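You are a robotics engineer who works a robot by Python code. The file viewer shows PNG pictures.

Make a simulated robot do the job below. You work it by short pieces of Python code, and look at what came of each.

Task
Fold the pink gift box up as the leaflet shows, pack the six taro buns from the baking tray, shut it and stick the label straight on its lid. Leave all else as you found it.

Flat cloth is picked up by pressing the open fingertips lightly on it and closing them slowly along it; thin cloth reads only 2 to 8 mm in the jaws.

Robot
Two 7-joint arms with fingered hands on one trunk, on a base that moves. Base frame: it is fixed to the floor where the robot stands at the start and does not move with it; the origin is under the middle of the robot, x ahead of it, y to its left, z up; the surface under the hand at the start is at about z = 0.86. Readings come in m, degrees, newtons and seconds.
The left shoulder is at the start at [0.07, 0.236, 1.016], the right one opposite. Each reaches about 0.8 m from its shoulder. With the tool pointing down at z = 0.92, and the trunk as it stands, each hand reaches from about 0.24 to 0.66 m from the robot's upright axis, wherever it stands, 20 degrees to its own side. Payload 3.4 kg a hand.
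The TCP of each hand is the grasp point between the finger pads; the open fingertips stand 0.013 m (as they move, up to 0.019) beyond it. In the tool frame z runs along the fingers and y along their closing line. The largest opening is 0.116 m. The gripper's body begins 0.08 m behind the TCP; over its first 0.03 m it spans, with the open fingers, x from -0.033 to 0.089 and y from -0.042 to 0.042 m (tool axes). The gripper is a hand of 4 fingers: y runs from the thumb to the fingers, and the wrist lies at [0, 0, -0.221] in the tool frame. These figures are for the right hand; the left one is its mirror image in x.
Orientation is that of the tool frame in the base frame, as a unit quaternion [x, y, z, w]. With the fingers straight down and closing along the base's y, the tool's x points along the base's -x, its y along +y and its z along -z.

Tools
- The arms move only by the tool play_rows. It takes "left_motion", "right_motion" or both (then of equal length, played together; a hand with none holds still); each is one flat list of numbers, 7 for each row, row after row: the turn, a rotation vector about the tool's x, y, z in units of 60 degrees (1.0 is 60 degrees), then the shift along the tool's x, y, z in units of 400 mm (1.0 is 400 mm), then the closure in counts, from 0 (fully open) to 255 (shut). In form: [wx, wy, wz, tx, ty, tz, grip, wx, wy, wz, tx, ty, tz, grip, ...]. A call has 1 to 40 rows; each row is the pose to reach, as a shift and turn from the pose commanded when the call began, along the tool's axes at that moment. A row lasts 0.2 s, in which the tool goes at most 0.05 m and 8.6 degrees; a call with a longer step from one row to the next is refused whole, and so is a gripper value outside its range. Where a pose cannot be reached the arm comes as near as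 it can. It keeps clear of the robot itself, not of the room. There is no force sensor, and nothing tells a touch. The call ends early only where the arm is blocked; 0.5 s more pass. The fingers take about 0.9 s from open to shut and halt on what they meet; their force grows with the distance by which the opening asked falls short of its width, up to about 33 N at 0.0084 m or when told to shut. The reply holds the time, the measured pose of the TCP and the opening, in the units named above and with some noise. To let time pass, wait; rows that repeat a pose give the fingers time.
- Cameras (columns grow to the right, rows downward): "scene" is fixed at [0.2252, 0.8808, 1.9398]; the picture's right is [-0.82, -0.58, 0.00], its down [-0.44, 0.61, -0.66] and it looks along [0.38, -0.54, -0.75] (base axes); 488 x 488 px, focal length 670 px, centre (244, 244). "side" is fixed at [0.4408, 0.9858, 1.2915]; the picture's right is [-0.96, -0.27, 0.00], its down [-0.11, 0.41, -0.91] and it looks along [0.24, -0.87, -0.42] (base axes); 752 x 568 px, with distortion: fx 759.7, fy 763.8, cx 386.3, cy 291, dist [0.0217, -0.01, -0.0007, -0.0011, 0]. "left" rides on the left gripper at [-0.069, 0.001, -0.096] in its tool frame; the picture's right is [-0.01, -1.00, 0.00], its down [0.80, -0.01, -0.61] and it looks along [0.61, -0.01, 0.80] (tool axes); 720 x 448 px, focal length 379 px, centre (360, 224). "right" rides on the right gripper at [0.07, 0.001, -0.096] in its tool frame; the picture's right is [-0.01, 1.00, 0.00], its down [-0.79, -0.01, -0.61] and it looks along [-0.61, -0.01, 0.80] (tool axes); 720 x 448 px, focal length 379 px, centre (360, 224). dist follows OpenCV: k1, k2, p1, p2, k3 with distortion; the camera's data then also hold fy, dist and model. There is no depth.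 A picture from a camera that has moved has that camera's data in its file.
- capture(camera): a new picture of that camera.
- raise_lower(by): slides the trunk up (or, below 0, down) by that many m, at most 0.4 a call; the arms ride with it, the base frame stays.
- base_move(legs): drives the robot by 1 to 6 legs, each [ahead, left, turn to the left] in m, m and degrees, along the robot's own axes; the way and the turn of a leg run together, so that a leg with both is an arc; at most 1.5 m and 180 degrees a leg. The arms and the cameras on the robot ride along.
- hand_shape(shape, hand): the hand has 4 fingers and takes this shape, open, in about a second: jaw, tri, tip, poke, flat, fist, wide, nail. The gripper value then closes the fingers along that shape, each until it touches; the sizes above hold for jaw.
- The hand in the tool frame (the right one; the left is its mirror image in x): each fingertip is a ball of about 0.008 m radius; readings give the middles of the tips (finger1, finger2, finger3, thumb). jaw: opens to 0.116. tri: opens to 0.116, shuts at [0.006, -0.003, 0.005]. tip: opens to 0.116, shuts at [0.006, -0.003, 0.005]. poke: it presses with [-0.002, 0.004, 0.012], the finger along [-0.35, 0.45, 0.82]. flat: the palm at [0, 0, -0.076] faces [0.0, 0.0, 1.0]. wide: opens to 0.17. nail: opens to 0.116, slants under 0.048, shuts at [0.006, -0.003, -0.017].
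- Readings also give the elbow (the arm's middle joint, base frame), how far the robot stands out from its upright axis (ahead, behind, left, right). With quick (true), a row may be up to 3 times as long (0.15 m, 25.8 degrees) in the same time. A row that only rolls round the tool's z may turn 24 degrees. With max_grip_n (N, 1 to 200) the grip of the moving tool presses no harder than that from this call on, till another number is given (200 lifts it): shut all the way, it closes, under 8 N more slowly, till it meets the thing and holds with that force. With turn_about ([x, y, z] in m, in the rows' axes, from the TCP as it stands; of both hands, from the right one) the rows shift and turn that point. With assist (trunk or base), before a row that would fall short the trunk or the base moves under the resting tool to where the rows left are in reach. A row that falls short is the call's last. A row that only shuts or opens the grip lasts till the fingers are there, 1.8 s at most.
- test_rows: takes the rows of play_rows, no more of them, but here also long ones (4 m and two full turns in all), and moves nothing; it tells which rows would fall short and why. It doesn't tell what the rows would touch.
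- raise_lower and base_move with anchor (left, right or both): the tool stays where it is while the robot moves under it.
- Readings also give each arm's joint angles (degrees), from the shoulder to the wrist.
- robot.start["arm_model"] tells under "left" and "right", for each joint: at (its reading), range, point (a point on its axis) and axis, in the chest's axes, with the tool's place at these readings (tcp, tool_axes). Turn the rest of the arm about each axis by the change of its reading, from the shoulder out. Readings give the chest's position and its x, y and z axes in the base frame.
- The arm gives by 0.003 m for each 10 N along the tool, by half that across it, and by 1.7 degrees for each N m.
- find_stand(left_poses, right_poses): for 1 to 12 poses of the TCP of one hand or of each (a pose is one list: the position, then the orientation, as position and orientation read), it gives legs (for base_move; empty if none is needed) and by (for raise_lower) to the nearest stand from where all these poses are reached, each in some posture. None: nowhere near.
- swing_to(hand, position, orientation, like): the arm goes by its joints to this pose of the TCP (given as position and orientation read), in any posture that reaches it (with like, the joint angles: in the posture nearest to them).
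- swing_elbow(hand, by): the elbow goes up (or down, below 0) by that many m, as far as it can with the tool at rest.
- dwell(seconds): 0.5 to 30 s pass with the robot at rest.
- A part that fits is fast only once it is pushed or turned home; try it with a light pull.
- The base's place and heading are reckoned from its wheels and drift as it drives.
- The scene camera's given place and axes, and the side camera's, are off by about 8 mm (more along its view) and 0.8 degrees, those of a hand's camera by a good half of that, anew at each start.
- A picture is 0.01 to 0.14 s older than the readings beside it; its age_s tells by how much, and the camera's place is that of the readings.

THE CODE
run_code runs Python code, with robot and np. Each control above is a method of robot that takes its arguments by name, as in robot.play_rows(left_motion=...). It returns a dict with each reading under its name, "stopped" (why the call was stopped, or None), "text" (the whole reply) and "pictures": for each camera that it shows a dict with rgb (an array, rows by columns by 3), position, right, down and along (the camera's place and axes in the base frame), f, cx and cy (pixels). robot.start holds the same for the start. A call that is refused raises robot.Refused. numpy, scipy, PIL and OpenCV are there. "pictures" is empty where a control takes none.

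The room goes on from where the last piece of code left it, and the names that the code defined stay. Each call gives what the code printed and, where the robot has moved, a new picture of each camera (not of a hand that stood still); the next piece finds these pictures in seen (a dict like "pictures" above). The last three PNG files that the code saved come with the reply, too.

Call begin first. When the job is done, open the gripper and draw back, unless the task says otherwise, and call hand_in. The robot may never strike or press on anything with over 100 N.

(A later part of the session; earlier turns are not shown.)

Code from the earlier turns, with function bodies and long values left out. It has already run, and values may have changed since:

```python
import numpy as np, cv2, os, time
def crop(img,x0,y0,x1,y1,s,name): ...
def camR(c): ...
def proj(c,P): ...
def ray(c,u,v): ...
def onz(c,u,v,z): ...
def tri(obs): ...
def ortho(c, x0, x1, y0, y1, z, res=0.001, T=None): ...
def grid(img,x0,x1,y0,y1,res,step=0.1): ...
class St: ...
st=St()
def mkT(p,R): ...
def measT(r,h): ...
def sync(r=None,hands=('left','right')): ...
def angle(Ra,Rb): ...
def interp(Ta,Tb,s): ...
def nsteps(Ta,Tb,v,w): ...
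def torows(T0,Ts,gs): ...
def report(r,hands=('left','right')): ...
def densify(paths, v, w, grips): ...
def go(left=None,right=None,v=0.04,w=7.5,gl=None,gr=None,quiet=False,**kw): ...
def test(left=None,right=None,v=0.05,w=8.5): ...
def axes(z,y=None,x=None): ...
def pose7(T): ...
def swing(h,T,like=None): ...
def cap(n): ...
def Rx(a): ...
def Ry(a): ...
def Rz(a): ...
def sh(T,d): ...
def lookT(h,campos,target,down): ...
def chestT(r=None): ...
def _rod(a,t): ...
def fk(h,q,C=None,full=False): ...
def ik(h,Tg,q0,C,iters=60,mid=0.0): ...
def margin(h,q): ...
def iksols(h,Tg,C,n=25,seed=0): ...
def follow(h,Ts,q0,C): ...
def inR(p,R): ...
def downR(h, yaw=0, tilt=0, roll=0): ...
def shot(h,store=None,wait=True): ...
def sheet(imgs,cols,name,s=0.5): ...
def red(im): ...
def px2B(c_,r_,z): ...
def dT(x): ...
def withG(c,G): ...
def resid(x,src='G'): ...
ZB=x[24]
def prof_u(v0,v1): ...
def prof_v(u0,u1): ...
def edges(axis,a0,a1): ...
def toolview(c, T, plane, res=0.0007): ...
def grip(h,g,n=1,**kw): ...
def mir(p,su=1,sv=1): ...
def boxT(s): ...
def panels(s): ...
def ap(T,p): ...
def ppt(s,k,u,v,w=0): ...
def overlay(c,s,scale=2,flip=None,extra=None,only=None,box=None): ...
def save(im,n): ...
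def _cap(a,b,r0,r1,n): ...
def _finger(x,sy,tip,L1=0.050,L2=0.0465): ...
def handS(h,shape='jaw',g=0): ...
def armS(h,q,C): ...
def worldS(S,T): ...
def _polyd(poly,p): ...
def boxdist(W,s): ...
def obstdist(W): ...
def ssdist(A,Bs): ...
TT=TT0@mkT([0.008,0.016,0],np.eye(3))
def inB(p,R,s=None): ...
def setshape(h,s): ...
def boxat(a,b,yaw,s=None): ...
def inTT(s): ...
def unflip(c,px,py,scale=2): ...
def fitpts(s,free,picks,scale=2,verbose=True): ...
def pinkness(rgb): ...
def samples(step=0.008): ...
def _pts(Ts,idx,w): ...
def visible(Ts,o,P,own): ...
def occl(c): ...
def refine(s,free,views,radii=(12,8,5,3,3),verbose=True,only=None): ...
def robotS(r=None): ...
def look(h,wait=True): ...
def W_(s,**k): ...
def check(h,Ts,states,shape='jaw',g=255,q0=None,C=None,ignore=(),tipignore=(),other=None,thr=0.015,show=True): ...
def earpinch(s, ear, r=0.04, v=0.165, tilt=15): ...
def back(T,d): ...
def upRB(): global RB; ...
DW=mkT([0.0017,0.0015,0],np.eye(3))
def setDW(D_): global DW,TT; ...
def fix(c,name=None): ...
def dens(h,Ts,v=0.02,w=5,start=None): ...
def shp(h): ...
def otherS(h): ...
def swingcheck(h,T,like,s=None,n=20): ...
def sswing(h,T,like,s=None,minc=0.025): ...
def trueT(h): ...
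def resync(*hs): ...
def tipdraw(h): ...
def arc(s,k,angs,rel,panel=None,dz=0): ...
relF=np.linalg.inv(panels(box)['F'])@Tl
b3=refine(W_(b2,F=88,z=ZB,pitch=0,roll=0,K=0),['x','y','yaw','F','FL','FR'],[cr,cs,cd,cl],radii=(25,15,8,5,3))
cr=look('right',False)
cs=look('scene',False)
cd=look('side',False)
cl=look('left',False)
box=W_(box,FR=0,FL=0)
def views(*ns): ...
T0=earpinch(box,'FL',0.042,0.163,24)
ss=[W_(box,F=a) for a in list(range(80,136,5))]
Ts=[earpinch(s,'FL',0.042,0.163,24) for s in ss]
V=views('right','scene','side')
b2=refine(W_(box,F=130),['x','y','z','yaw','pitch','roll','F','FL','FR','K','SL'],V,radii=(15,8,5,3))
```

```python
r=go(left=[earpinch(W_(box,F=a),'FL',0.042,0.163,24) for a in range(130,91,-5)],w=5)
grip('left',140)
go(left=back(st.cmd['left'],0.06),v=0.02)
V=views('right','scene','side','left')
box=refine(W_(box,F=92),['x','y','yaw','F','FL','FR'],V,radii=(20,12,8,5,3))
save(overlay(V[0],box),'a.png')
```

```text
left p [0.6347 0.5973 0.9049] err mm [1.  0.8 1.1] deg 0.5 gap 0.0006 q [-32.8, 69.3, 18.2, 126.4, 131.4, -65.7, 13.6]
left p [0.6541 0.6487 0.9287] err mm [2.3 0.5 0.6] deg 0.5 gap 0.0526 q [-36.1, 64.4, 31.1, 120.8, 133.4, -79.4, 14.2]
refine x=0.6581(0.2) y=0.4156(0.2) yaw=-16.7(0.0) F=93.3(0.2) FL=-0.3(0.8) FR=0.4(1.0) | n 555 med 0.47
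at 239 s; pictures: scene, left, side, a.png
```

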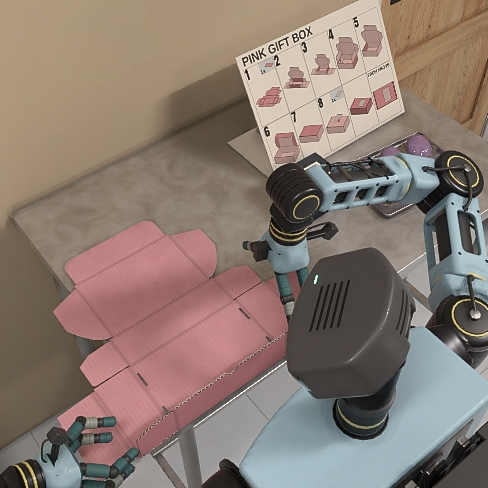

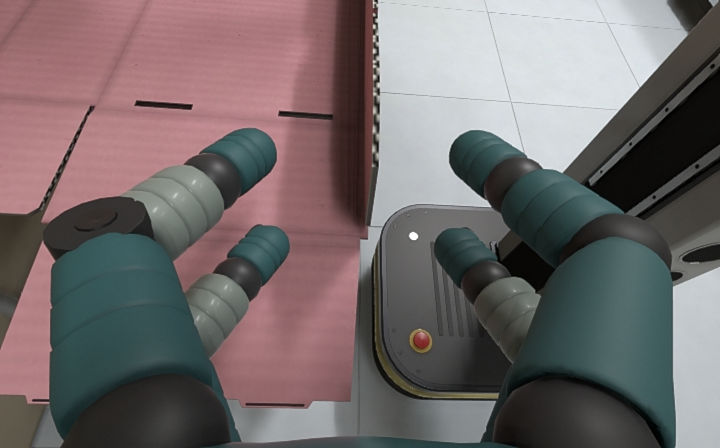

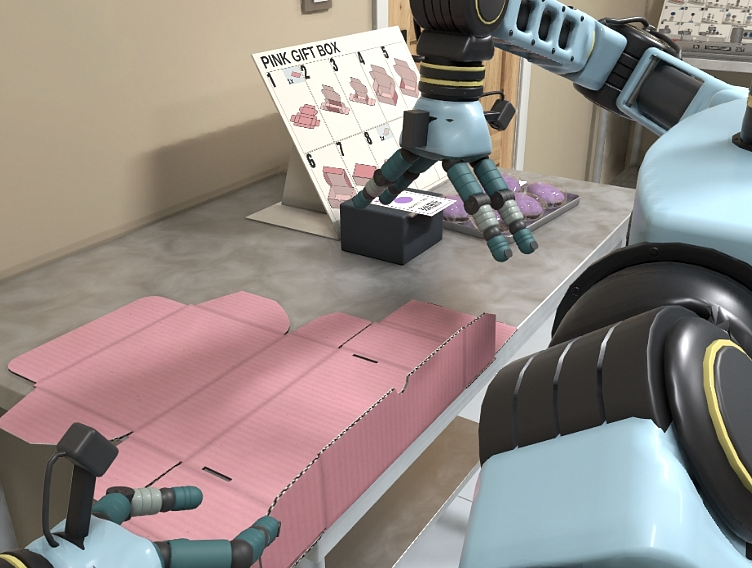

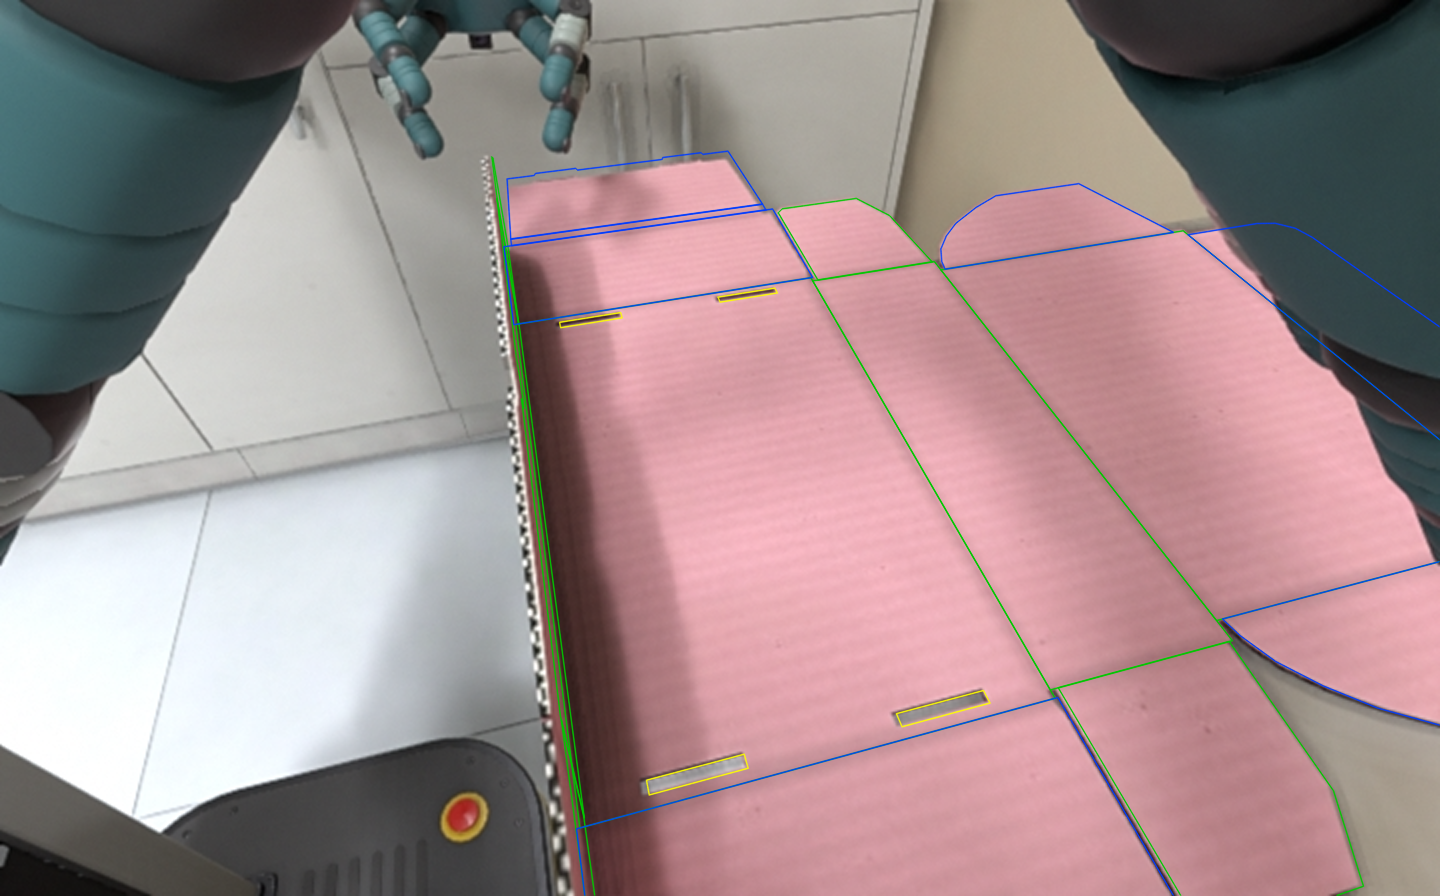

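```python
box=W_(box,FL=0,FR=0,SL=-2)
Tobs=inB([-0.03,-0.27,0.17],downR('right',75,15))
check('right',dens('right',[Tobs]),box,'wide',0)
go(right=Tobs,quiet=True)
for tilt in (12,18,24):
    T0=earpinch(box,'KL',0.041,0.165,tilt)
    ss=[W_(box,K=a) for a in range(0,141,7)]; Ts=[earpinch(s,'KL',0.041,0.165,tilt) for s in ss]
    app=[back(st.cmd['left'],0.04),sh(back(T0,0.09),[0,0,0.09]),back(T0,0.07),back(T0,0.04),T0]
    Q,E,_=check('left',dens('left',app),box,g=160,thr=0.03)
    check('left',Ts,ss,q0=Q[-1],tipignore=['KL'])
    print(test(left=app+Ts)[:330])
check('right',[Tobs]*len(ss),ss,'wide',0,thr=0.06);
```

```text
IKerr 0.0000 margin 17 q0 [103.  54. -77. 125. 111. -98. -90.] q1 [ 104.   81.  -77.  125.  115.  -97. -116.] elbowmin 125
  near: 
 IKerr 0.0224 margin 1 q0 [-28.  58.  30. 118. 130. -88.  18.] q1 [  50.   25.  -33.   29.  126. -109.   73.] elbowmin 13
  near: IL 14.5@28 plate, KL 20.1@27 f1.13, table 23.6@28 f1.13, SL 25.5@28 f2.13
 IKerr 0.0001 margin 5 q0 [  49.   24.  -29.   29.  123. -110.   74.] q1 [  1.  33.   4.  99. 114. -81. -38.] elbowmin 29
  near: IL -10.7@20 f3.4, SL -9.6@20 f3.8, PL -9.0@20 f3.7, KL_tip -4.0@18 f1.13, KL 3.8@18 f2.11
left hand would fall short: row 2, 3, 4 (row 2: joint 6 at its end (1 is at the shoulder); short by 0.012 m and 5.0 degrees; another posture of the arm reaches the last pose; with assist the robot looks for a place from which the rows are in reach)
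left fingertips at the last pose, as now bent (base frame): [[0.759, 0.553, 0.926
 IKerr 0.0410 margin 1 q0 [-28.  58.  30. 118. 130. -88.  18.] q1 [  61.   22.  -68.   14.  151. -114.   64.] elbowmin 14
  near: KL 20.1@27 f1.13, table 21.9@28 f1.13, SL 25.4@28 f2.13, IL 25.9@28 plate
 IKerr 0.0091 margin 1 q0 [  61.   22.  -68.   14.  151. -114.   64.] q1 [ -3.  34.   6. 106. 110. -76. -34.] elbowmin 14
  near: IL -10.6@20 f3.5, PL -9.9@20 f3.7, SL -9.0@20 f3.8, KL_tip -4.0@5 f2.13, KL 3.8@18 f4.11
left hand would fall short: row 2, 3, 4, 5, 6 (row 2: joint 5, 6 at its end (1 is at the shoulder); short by 0.039 m and 15.0 degrees; another posture of the arm reaches the last pose; with assist the robot looks for a place from which the rows are in reach)
left fingertips at the last pose, as now bent (base frame): [[0.759, 0.
 IKerr 0.0596 margin 1 q0 [-28.  58.  30. 118. 130. -88.  18.] q1 [  64.   24.  -83.   18.  163. -114.   63.] elbowmin 18
  near: KL 20.1@27 f1.13, table 20.2@28 f1.13, SL 25.4@28 f2.13
 IKerr 0.0238 margin 1 q0 [  64.   24.  -83.   18.  163. -114.   63.] q1 [ -7.  37.   7. 112. 106. -69. -30.] elbowmin 17
  near: IL -10.2@20 f3.6, PL -8.9@20 f3.7, SL -6.9@20 f3.8, KL_tip -4.0@0 f1.13, KL 3.8@17 f4.11
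left hand would fall short: row 2, 3, 4, 5, 6, 7, 8 (row 2: joint 5, 6 at its end (1 is at the shoulder); short by 0.061 m and 23.0 degrees; another posture of the arm reaches the last pose; with assist the robot looks for a place from which the rows are in reach)
left fingertips at the last pose, as now bent (base frame): [[0.7
 IKerr 0.0000 margin 16 q0 [  91.   80.  -63.  125.  114.  -99. -116.] q1 [  99.   81.  -72.  125.  114.  -98. -116.] elbowmin 125
  near:
at 240 s; pictures: scene, right, side
```

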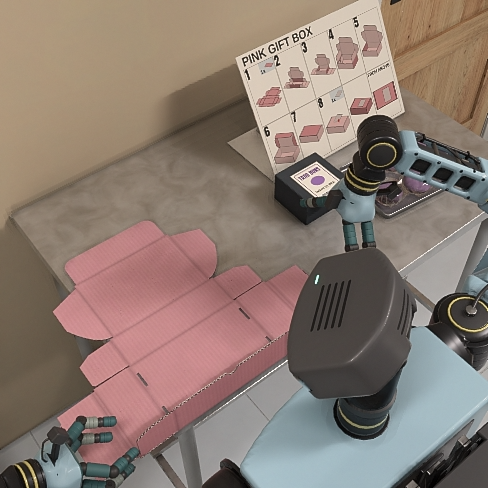

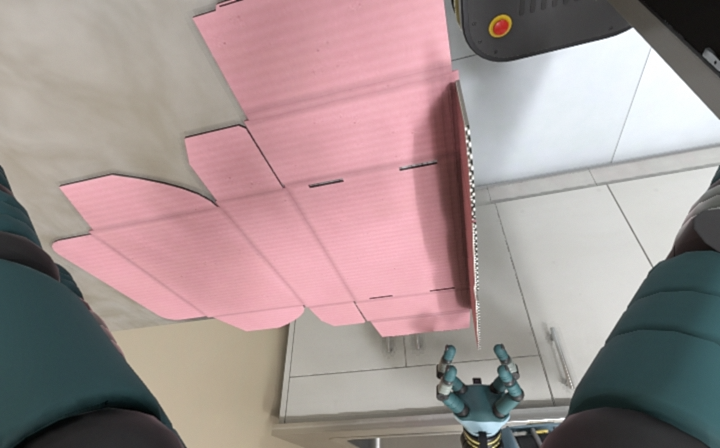

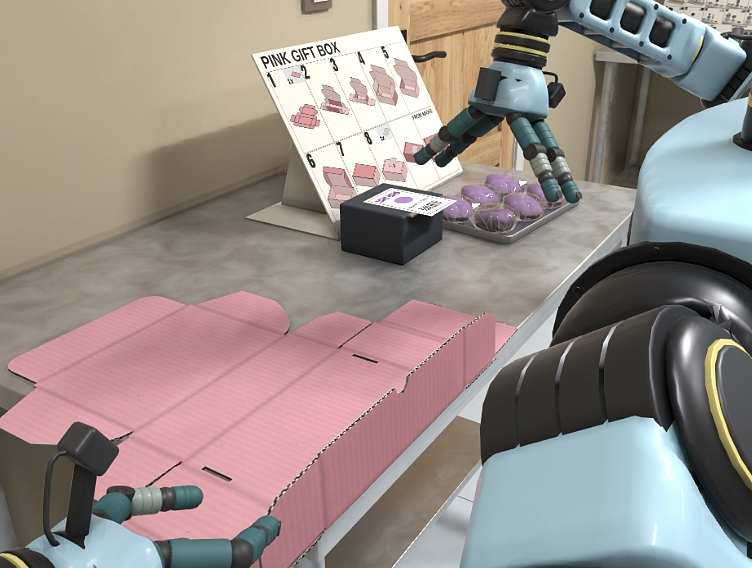

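```python
print(np.round(np.linalg.inv(TT)@chestT(),3)[:3,3])
tilt=15
T0=earpinch(box,'KL',0.041,0.165,tilt)
ss=[W_(box,K=a) for a in range(0,141,10)]; Ts=[earpinch(s,'KL',0.041,0.165,tilt) for s in ss]
for a,b,hd,z in ((-0.315,-0.13,-20,1.05),(-0.315,-0.08,-20,1.05),(-0.29,-0.10,-20,1.05),(-0.29,-0.10,-20,1.11),(-0.28,-0.13,-25,1.08)):
    C=TT@mkT([a,b,z],Rz(hd)); print(a,b,hd,z)
    Q,E,_=check('left',[back(T0,0.06)]+Ts,[box]+ss,q0=[30,30,-20,60,125,-100,80],C=C,tipignore=['KL'],thr=-1)
    print(np.round(Q[[1,4,7]]))
```

```text
[-0.319 -0.131  1.108]
-0.315 -0.13 -20 1.05
 IKerr 0.0001 margin 1 q0 [  17.   54.    1.   54.  139. -114.   84.] q1 [-25.  23.  48. 120. 116. -88. -27.] elbowmin 54
  near: 
[[   7.   49.    7.   71.  137. -103.   90.]
 [   2.   50.   16.   82.  131. -101.   69.]
 [  -8.   49.   27.   95.  127.  -95.   46.]]
-0.315 -0.08 -20 1.05
 IKerr 0.0000 margin 9 q0 [  13.   50.    2.   65.  137. -106.   88.] q1 [-24.  21.  41. 126. 110. -82. -23.] elbowmin 65
  near: 
[[  8.  45.   5.  78. 133. -97.  93.]
 [  5.  45.  13.  88. 127. -95.  73.]
 [ -4.  45.  22. 101. 122. -90.  51.]]
-0.29 -0.1 -20 1.05
 IKerr 0.0000 margin 9 q0 [   4.   52.    8.   70.  140. -106.   88.] q1 [-29.  18.  46. 129. 113. -86. -25.] elbowmin 70
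  near: 
[[ -1.  46.  11.  83. 136. -98.  93.]
 [ -4.  46.  19.  93. 129. -96.  72.]
 [-12.  44.  29. 105. 124. -92.  50.]]
-0.29 -0.1 -20 1.11
 IKerr 0.0000 margin 6 q0 [   8.   49.    0.   59.  136. -109.   78.] q1 [-31.  16.  41. 122. 111. -85. -37.] elbowmin 59
  near: 
[[   2.   44.    4.   73.  133. -100.   83.]
 [  -4.   45.   13.   85.  127.  -96.   62.]
 [ -14.   43.   24.   99.  122.  -91.   40.]]
-0.28 -0.13 -25 1.08
 IKerr 0.0000 margin 4 q0 [ -11.   55.   18.   65.  143. -111.   79.] q1 [-35.  12.  56. 124. 118. -93. -34.] elbowmin 65
  near: 
[[ -15.   47.   23.   80.  138. -103.   86.]
 [ -19.   45.   33.   91.  131. -101.   65.]
 [ -25.   40.   43.  103.  126.  -97.   43.]]
at 240 s; pictures: none, as the robot has not moved
```

```python
go(left=[back(st.cmd['left'],0.03),sh(back(st.cmd['left'],0.05),[0,0,0.13])],quiet=True)
go(right=sh(st.cmd['right'],[0,0,0.04]),quiet=True)
def drive(legs=None,by=None):
    if legs: st.last=robot.base_move(legs=legs); print(st.last['stopped'],st.last['robot x, y, heading'])
    if by: st.last=robot.raise_lower(by=by)
    st.last=robot.dwell(seconds=0.5); upRB()
    for h in ('left','right'): st.cmd[h]=trueT(h)
    print('chest in TT',np.round(np.linalg.inv(TT)@chestT(),3)[:3,3])
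drive([[0.012,0.05,0],[0,0,-20]],-0.045)
Tobs=inB([-0.03,-0.27,0.17],downR('right',70,12))
check('right',dens('right',[Tobs]),box,'wide',0,thr=0.05)
go(right=Tobs,quiet=True)
V=views('right','left')
old=dict(box)
for v in V: refine(box,['x','y','yaw'],[v])
box=refine(box,['x','y','yaw'],V)
def redrift(old,new):
    setDW(boxT(W_(new,z=0,pitch=0,roll=0))@np.linalg.inv(boxT(W_(old,z=0,pitch=0,roll=0)))@DW)
redrift(old,box)
save(overlay(V[0],box),'a.png')
```

```text
None [0.3025, 0.5641, -36.5]
chest in TT [-0.305 -0.08   1.063]
 IKerr 0.0000 margin 11 q0 [ 102.   73.  -68.  118.  117. -104. -114.] q1 [ 111.   52.  -83.  102.  116. -100. -124.] elbowmin 102
  near: 
refine x=0.6566(0.3) y=0.4180(0.3) yaw=-16.1(0.1) | n 91 med 0.73
refine x=0.6585(0.2) y=0.4196(0.4) yaw=-16.4(0.1) | n 75 med 0.17
refine x=0.6580(0.2) y=0.4182(0.2) yaw=-16.4(0.1) | n 174 med 0.74
at 249 s; pictures: scene, right, left, side, a.png
```

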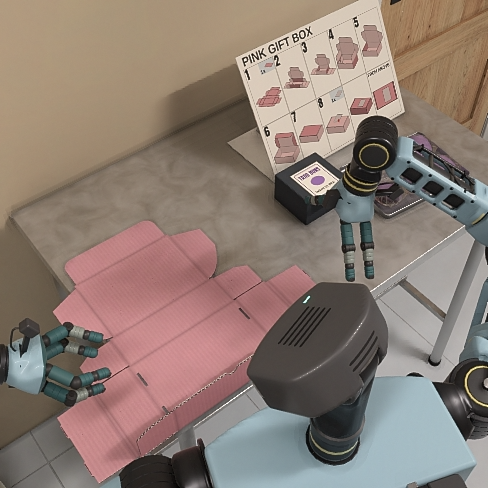

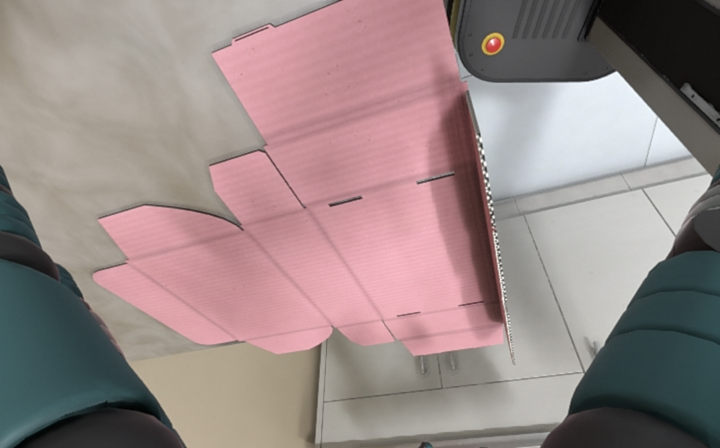

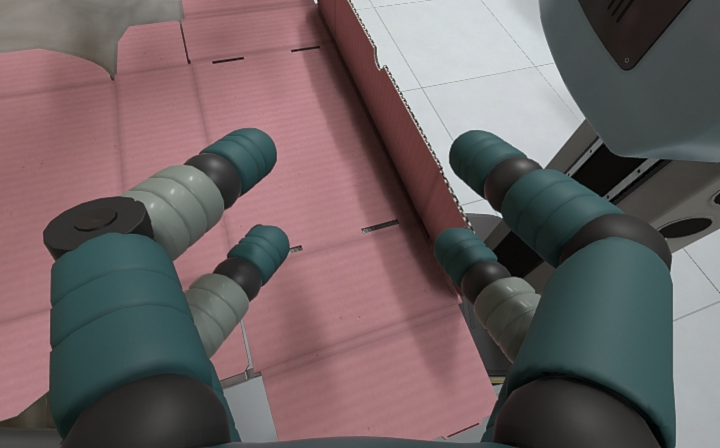

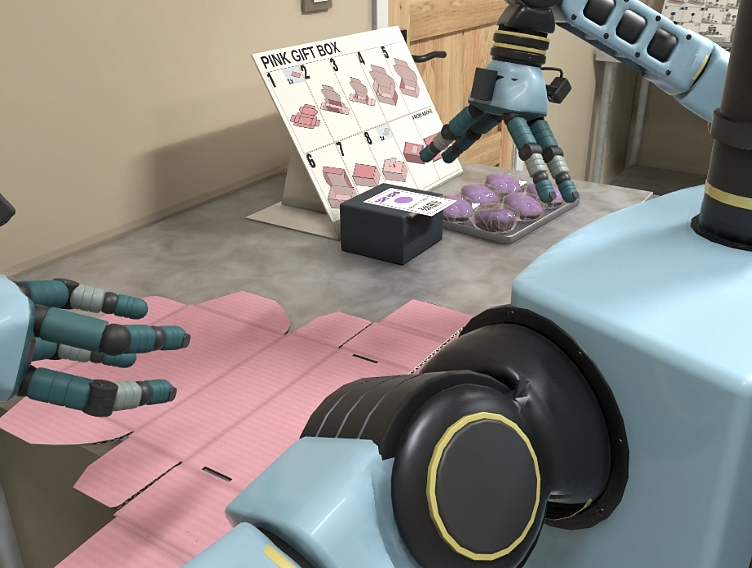

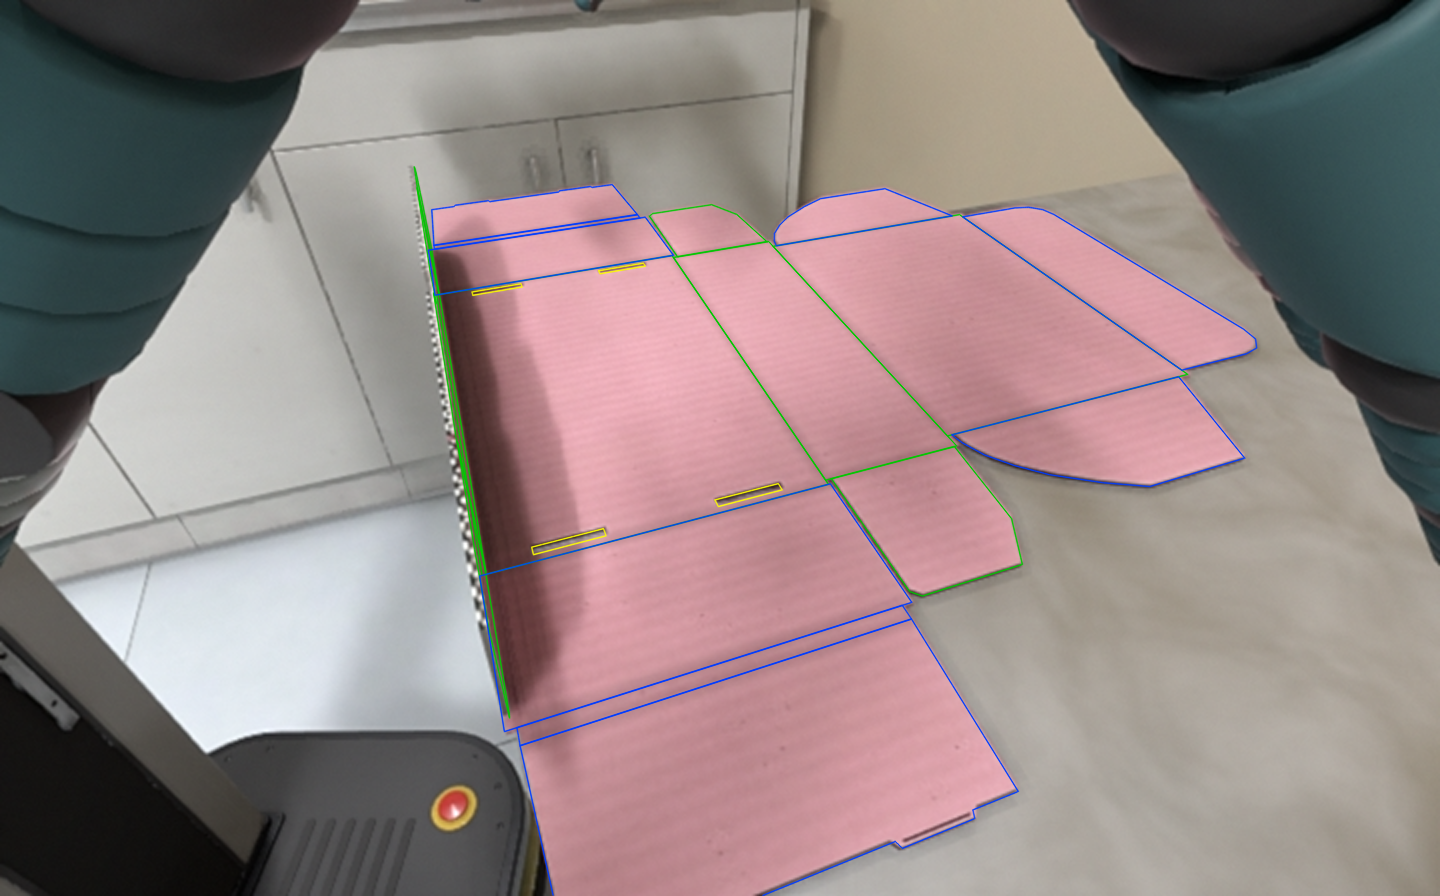

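```python
grip('left',160)
T0=earpinch(box,'KL',0.041,0.165,15)
ssK=[W_(box,K=a) for a in range(5,141,5)]; TsK=[earpinch(s,'KL',0.041,0.165,15) for s in ssK]
app=[sh(back(T0,0.06),[0,0,0.11]),back(T0,0.06)]
Q,E,_=check('left',dens('left',app+[T0]),box,g=160,thr=0.03)
t=test(left=app+[T0]+TsK); print(t[:330])
if t.startswith('every'):
    go(left=app); resync('left'); go(left=T0,v=0.015,quiet=True); resync('left'); go(left=T0,quiet=True)
    cl=look('left'); save(overlay(cl,box,1),'b.png')
    grip('left',255)
    r=go(left=TsK[:12],w=3)
    V=views('right','scene','side')
    b2=refine(W_(box,K=52,LID=-8),['x','y','z','yaw','pitch','roll','K','LID','KL'],V,radii=(30,20,12,8,5,3))
    save(overlay(V[0],b2),'a.png')
```

```text
IKerr 0.0000 margin 8 q0 [-19.  69.  42. 112. 146. -95.  37.] q1 [  5.  42.   9.  80. 131. -98.  93.] elbowmin 67
  near: KL 18.5@21 f1.13, IL 20.2@26 plate, table 22.7@26 f1.13, SL 25.4@26 f2.13
every row is in reach
left fingertips at the last pose, as now bent (base frame): [[0.753, 0.555, 0.922], [0.783, 0.557, 0.898], [0.747, 0.567, 0.854], [0.717, 0.566, 0.877]]
left p [0.8511 0.5972 0.8601] err mm [-2.2  0.1 -0.2] deg 0.3 gap 0.042 q [8.4, 56.3, -3.7, 68.2, 145.5, -101.4, 83.0]
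resync left [-0.8  1.  -0.6] 0.26
resync left [ 0.4 -0.2 -0.9] 0.13
left p [0.8014 0.5503 0.9006] err mm [-0.5 -1.6  3.9] deg 0.4 gap 0.0003 q [-11.4, 50.5, 22.0, 103.9, 128.1, -84.0, 47.2]
refine x=0.6502(0.3) y=0.4190(0.2) z=0.8656(0.5) yaw=-15.6(0.1) pitch=-5.6(0.2) roll=-0.3(0.1) K=43.2(0.5) LID=-0.1(0.6) KL=-10.8(1.6) | n 431 med 0.39
at 264 s; pictures: scene, left, side, b.png, a.png
```

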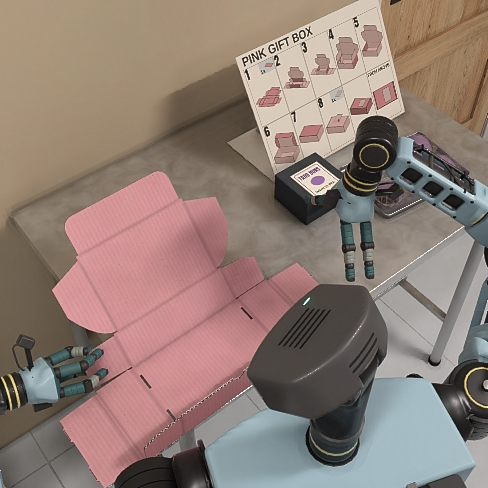

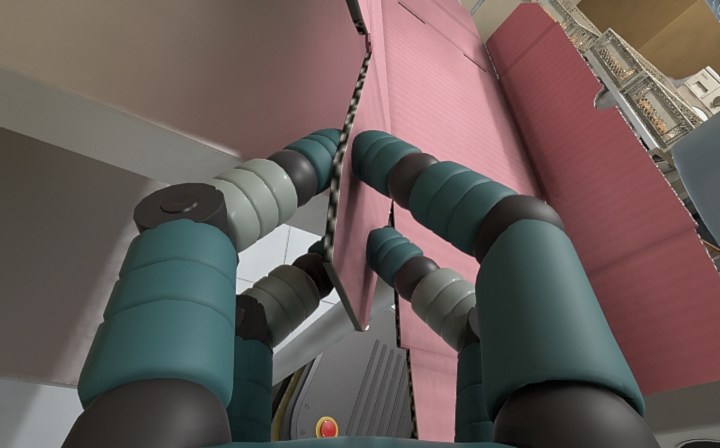

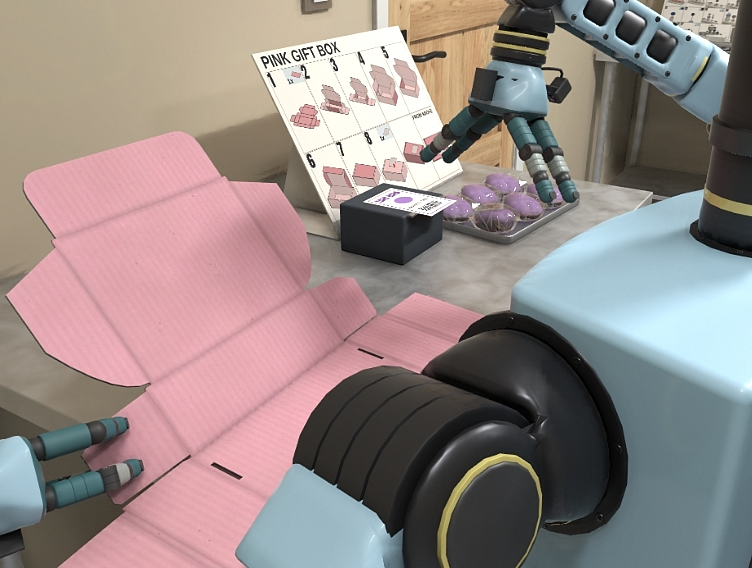

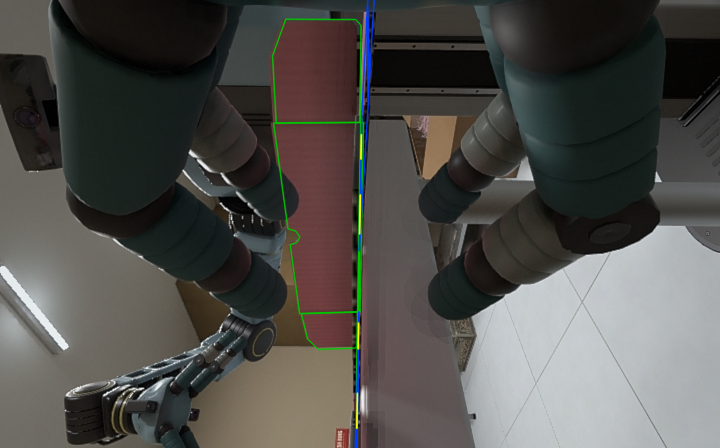

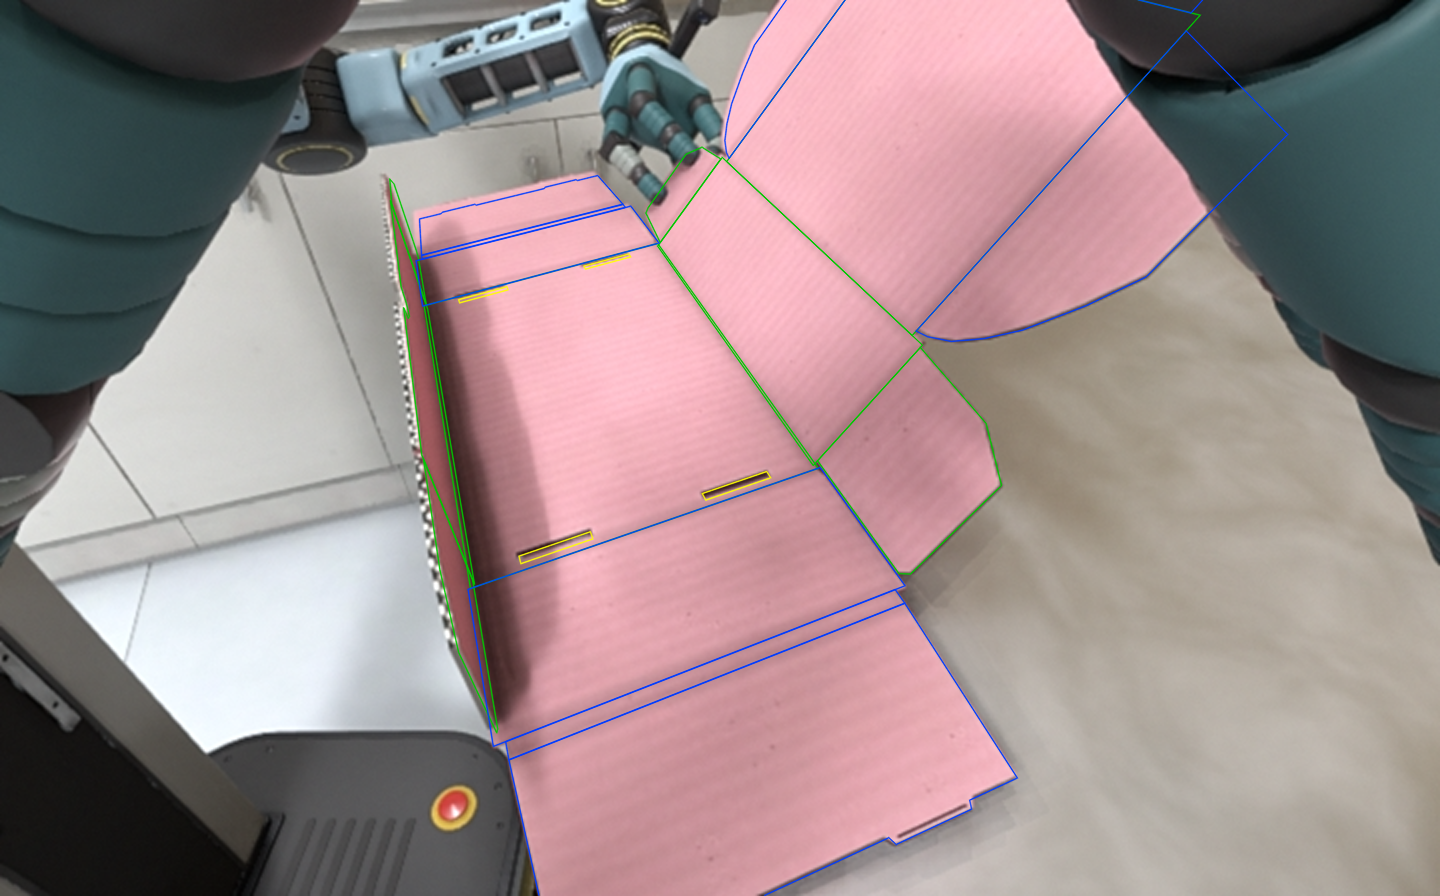

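```python
r=go(left=[sh(T,[0,0,-0.002]) for T in TsK[12:22]],w=3)
V=views('right','scene','side')
b2=refine(W_(b2,K=103,LID=0,pitch=-1,z=ZB+0.001,KL=-5),['x','y','z','yaw','pitch','roll','K','LID','KL'],V,radii=(30,20,12,8,5,3))
save(overlay(V[0],b2),'a.png'); print(st.last['left_fingertips'])
```

```text
left p [0.7676 0.563  0.904 ] err mm [-0.3  1.1  6.2] deg 0.7 gap 0.0003 q [-23.0, 32.2, 38.2, 122.3, 114.8, -81.9, 7.0]
refine x=0.6485(0.3) y=0.4192(0.3) z=0.8664(0.3) yaw=-14.8(0.1) pitch=-0.1(0.2) roll=-2.3(0.1) K=100.3(0.3) LID=0.2(0.4) KL=-11.2(1.0) | n 425 med 0.46
[[-0.019, 0.0092, 0.0049], [0.0192, 0.005, 0.0044], [0.0193, -0.007, 0.0037], [-0.0187, -0.0024, 0.0044]]
at 269 s; pictures: scene, left, side, a.png
```

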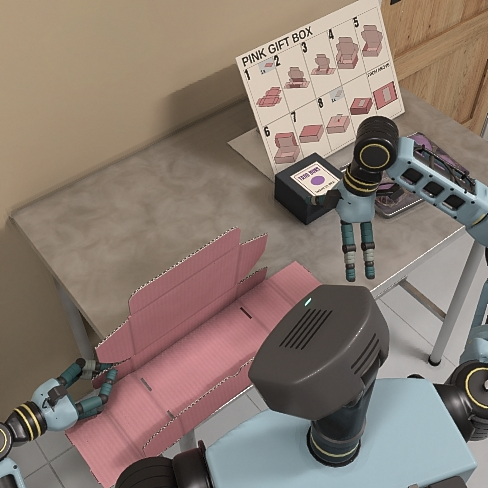

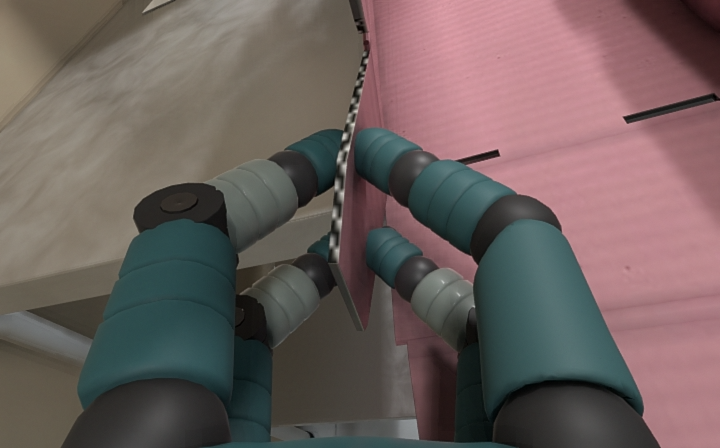

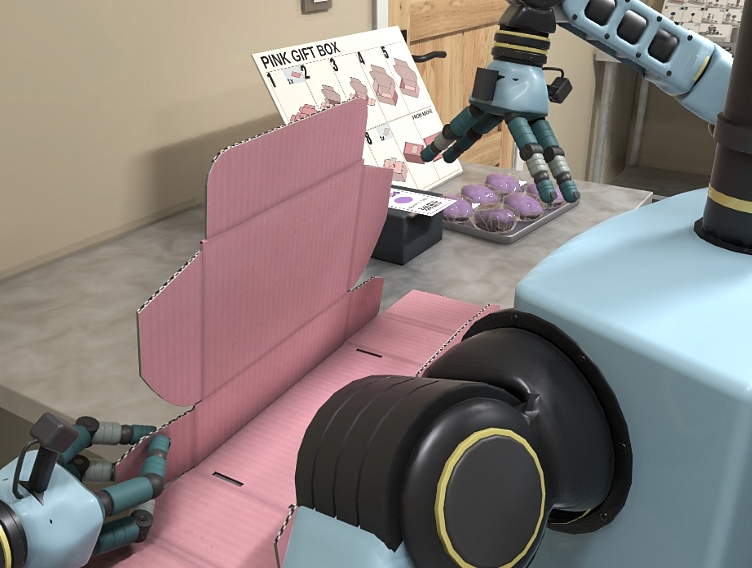

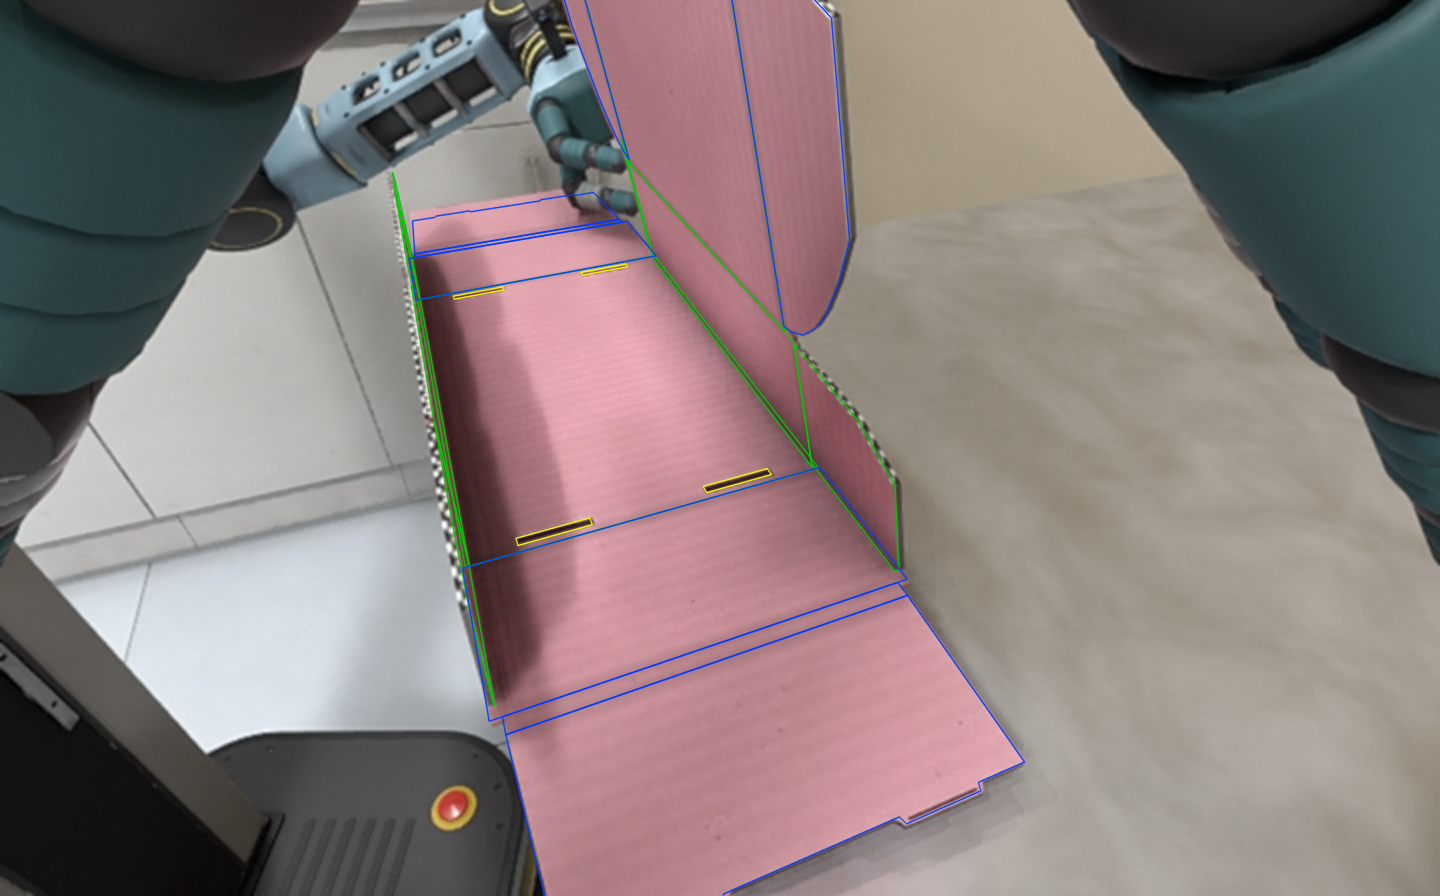

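```python
Tk=lambda a,dz=0.002: sh(earpinch(W_(box,K=a),'KL',0.041,0.165,15),[0,0,dz])
r=go(left=[Tk(a) for a in (110,115,120,125,130,134)],w=3)
V=views('right','scene','side')
b2=refine(W_(b2,K=126,roll=-1),['x','y','z','yaw','pitch','roll','K','LID','KL','SL'],V,radii=(30,20,12,8,5,3))
save(overlay(V[0],b2),'a.png'); print(st.last['left_fingertips'])
```

```text
left p [0.7512 0.565  0.8954] err mm [-2.5 -1.1  2.9] deg 0.3 gap 0.0003 q [-26.0, 21.4, 41.2, 127.8, 110.9, -82.2, -17.5]
refine x=0.6466(0.4) y=0.4209(0.3) z=0.8666(0.8) yaw=-17.3(0.1) pitch=-0.1(0.3) roll=0.1(0.2) K=120.4(0.4) LID=9.0(0.4) KL=-17.9(3.0) SL=-4.0(1.8) | n 403 med 0.47
[[-0.0187, 0.0079, 0.0043], [0.0192, 0.005, 0.0044], [0.0193, -0.007, 0.0037], [-0.0189, -0.0038, 0.0049]]
at 272 s; pictures: scene, left, side, a.png
```

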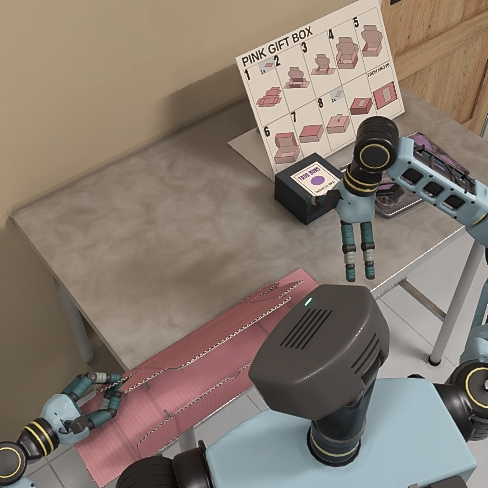

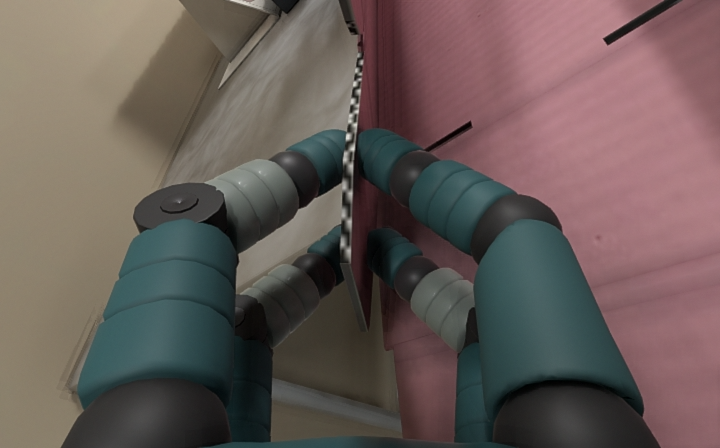

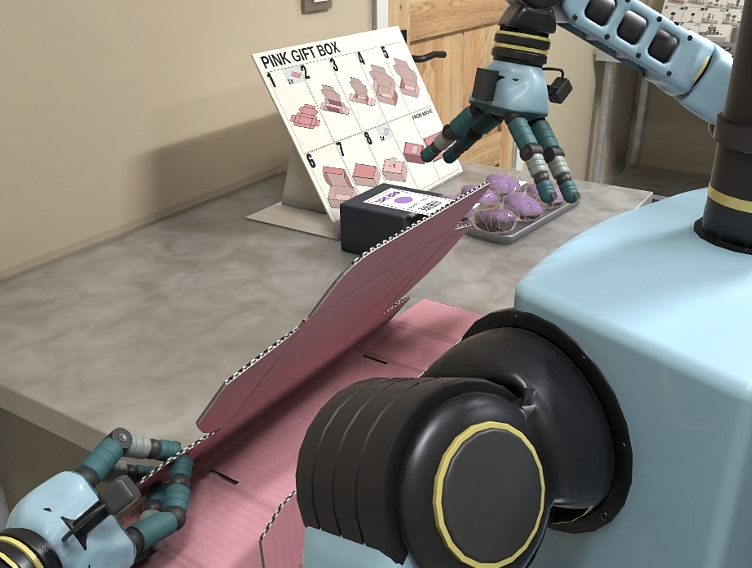

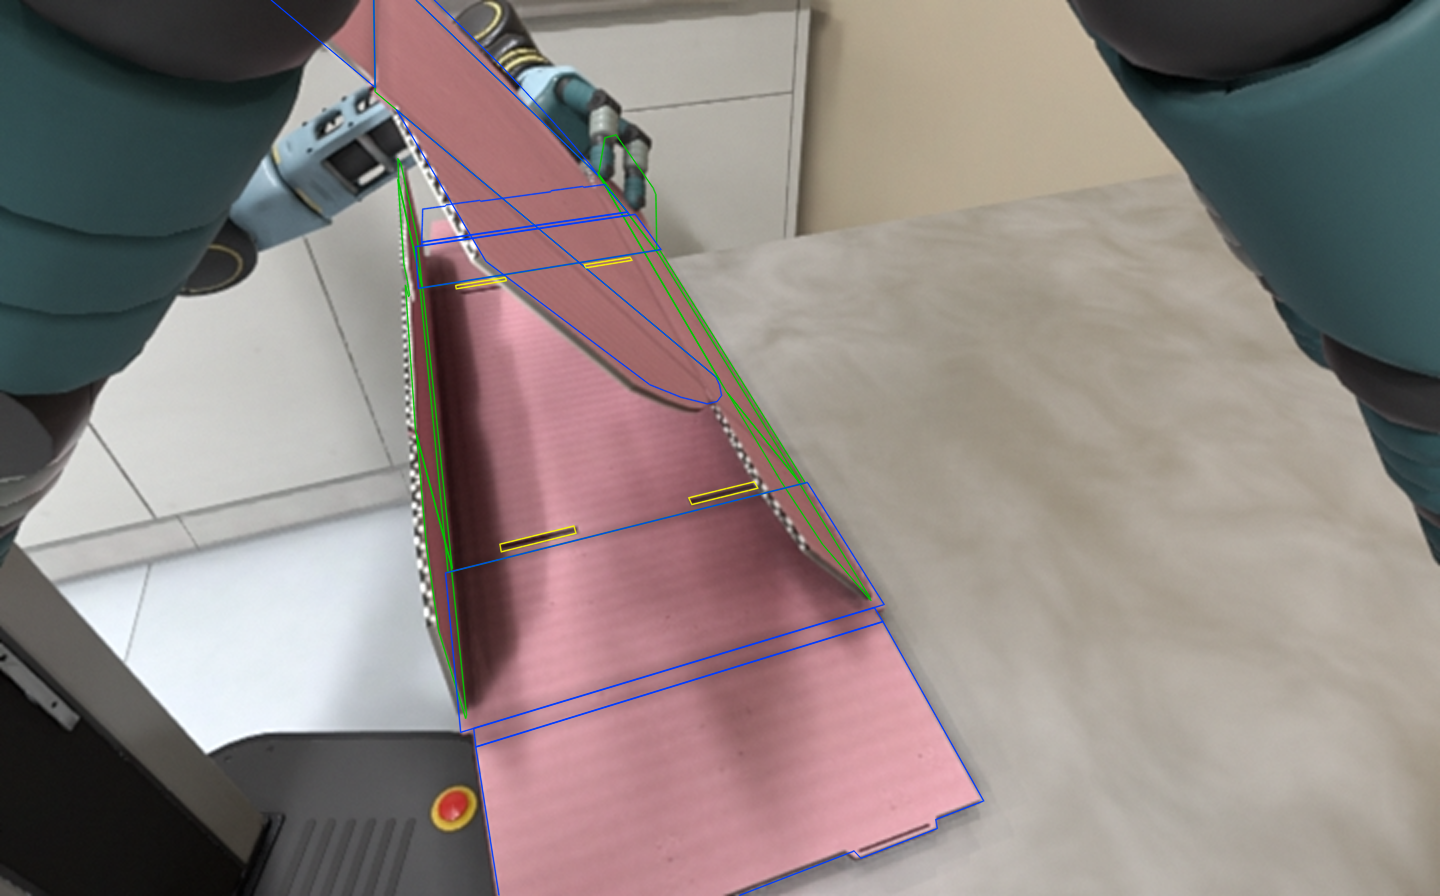

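```python
b2=refine(W_(b2,K=129,LID=0,KL=-8,SL=-12,z=ZB+0.003,roll=-1),['x','y','z','yaw','pitch','roll','K','KL','SL'],V,radii=(8,5,3))
r=go(left=[Tk(a,0.001) for a in (130,125,120,115,110,105,100,95,91)],w=3)
grip('left',170)
go(left=back(st.cmd['left'],0.06),v=0.02)
V=views('right','scene','side','left')
b3=refine(W_(box,K=89,LID=0),['x','y','yaw','K','LID','KL','SL','F'],V,radii=(30,20,12,8,5,3))
save(overlay(V[0],b3),'a.png')
```

```text
refine x=0.6463(0.3) y=0.4213(0.3) z=0.8673(0.8) yaw=-17.2(0.1) pitch=0.1(0.2) roll=0.2(0.2) K=129.9(0.2) KL=-4.2(0.8) SL=-3.7(1.6) | n 485 med 0.51
left p [0.7809 0.5567 0.9063] err mm [-0.1 -1.3  3. ] deg 0.3 gap 0.0003 q [-19.2, 40.1, 33.9, 116.8, 118.4, -82.8, 24.5]
left p [0.7966 0.6133 0.9189] err mm [-0.5 -0.4  0. ] deg 0.3 gap 0.0396 q [-21.5, 41.9, 43.2, 110.8, 124.1, -91.1, 22.4]
refine x=0.6525(0.3) y=0.4223(0.2) yaw=-18.0(0.1) K=87.2(0.4) LID=0.3(0.4) KL=0.0(0.7) SL=-0.8(0.4) F=92.4(0.3) | n 475 med 0.52
at 279 s; pictures: scene, left, side, a.png
```

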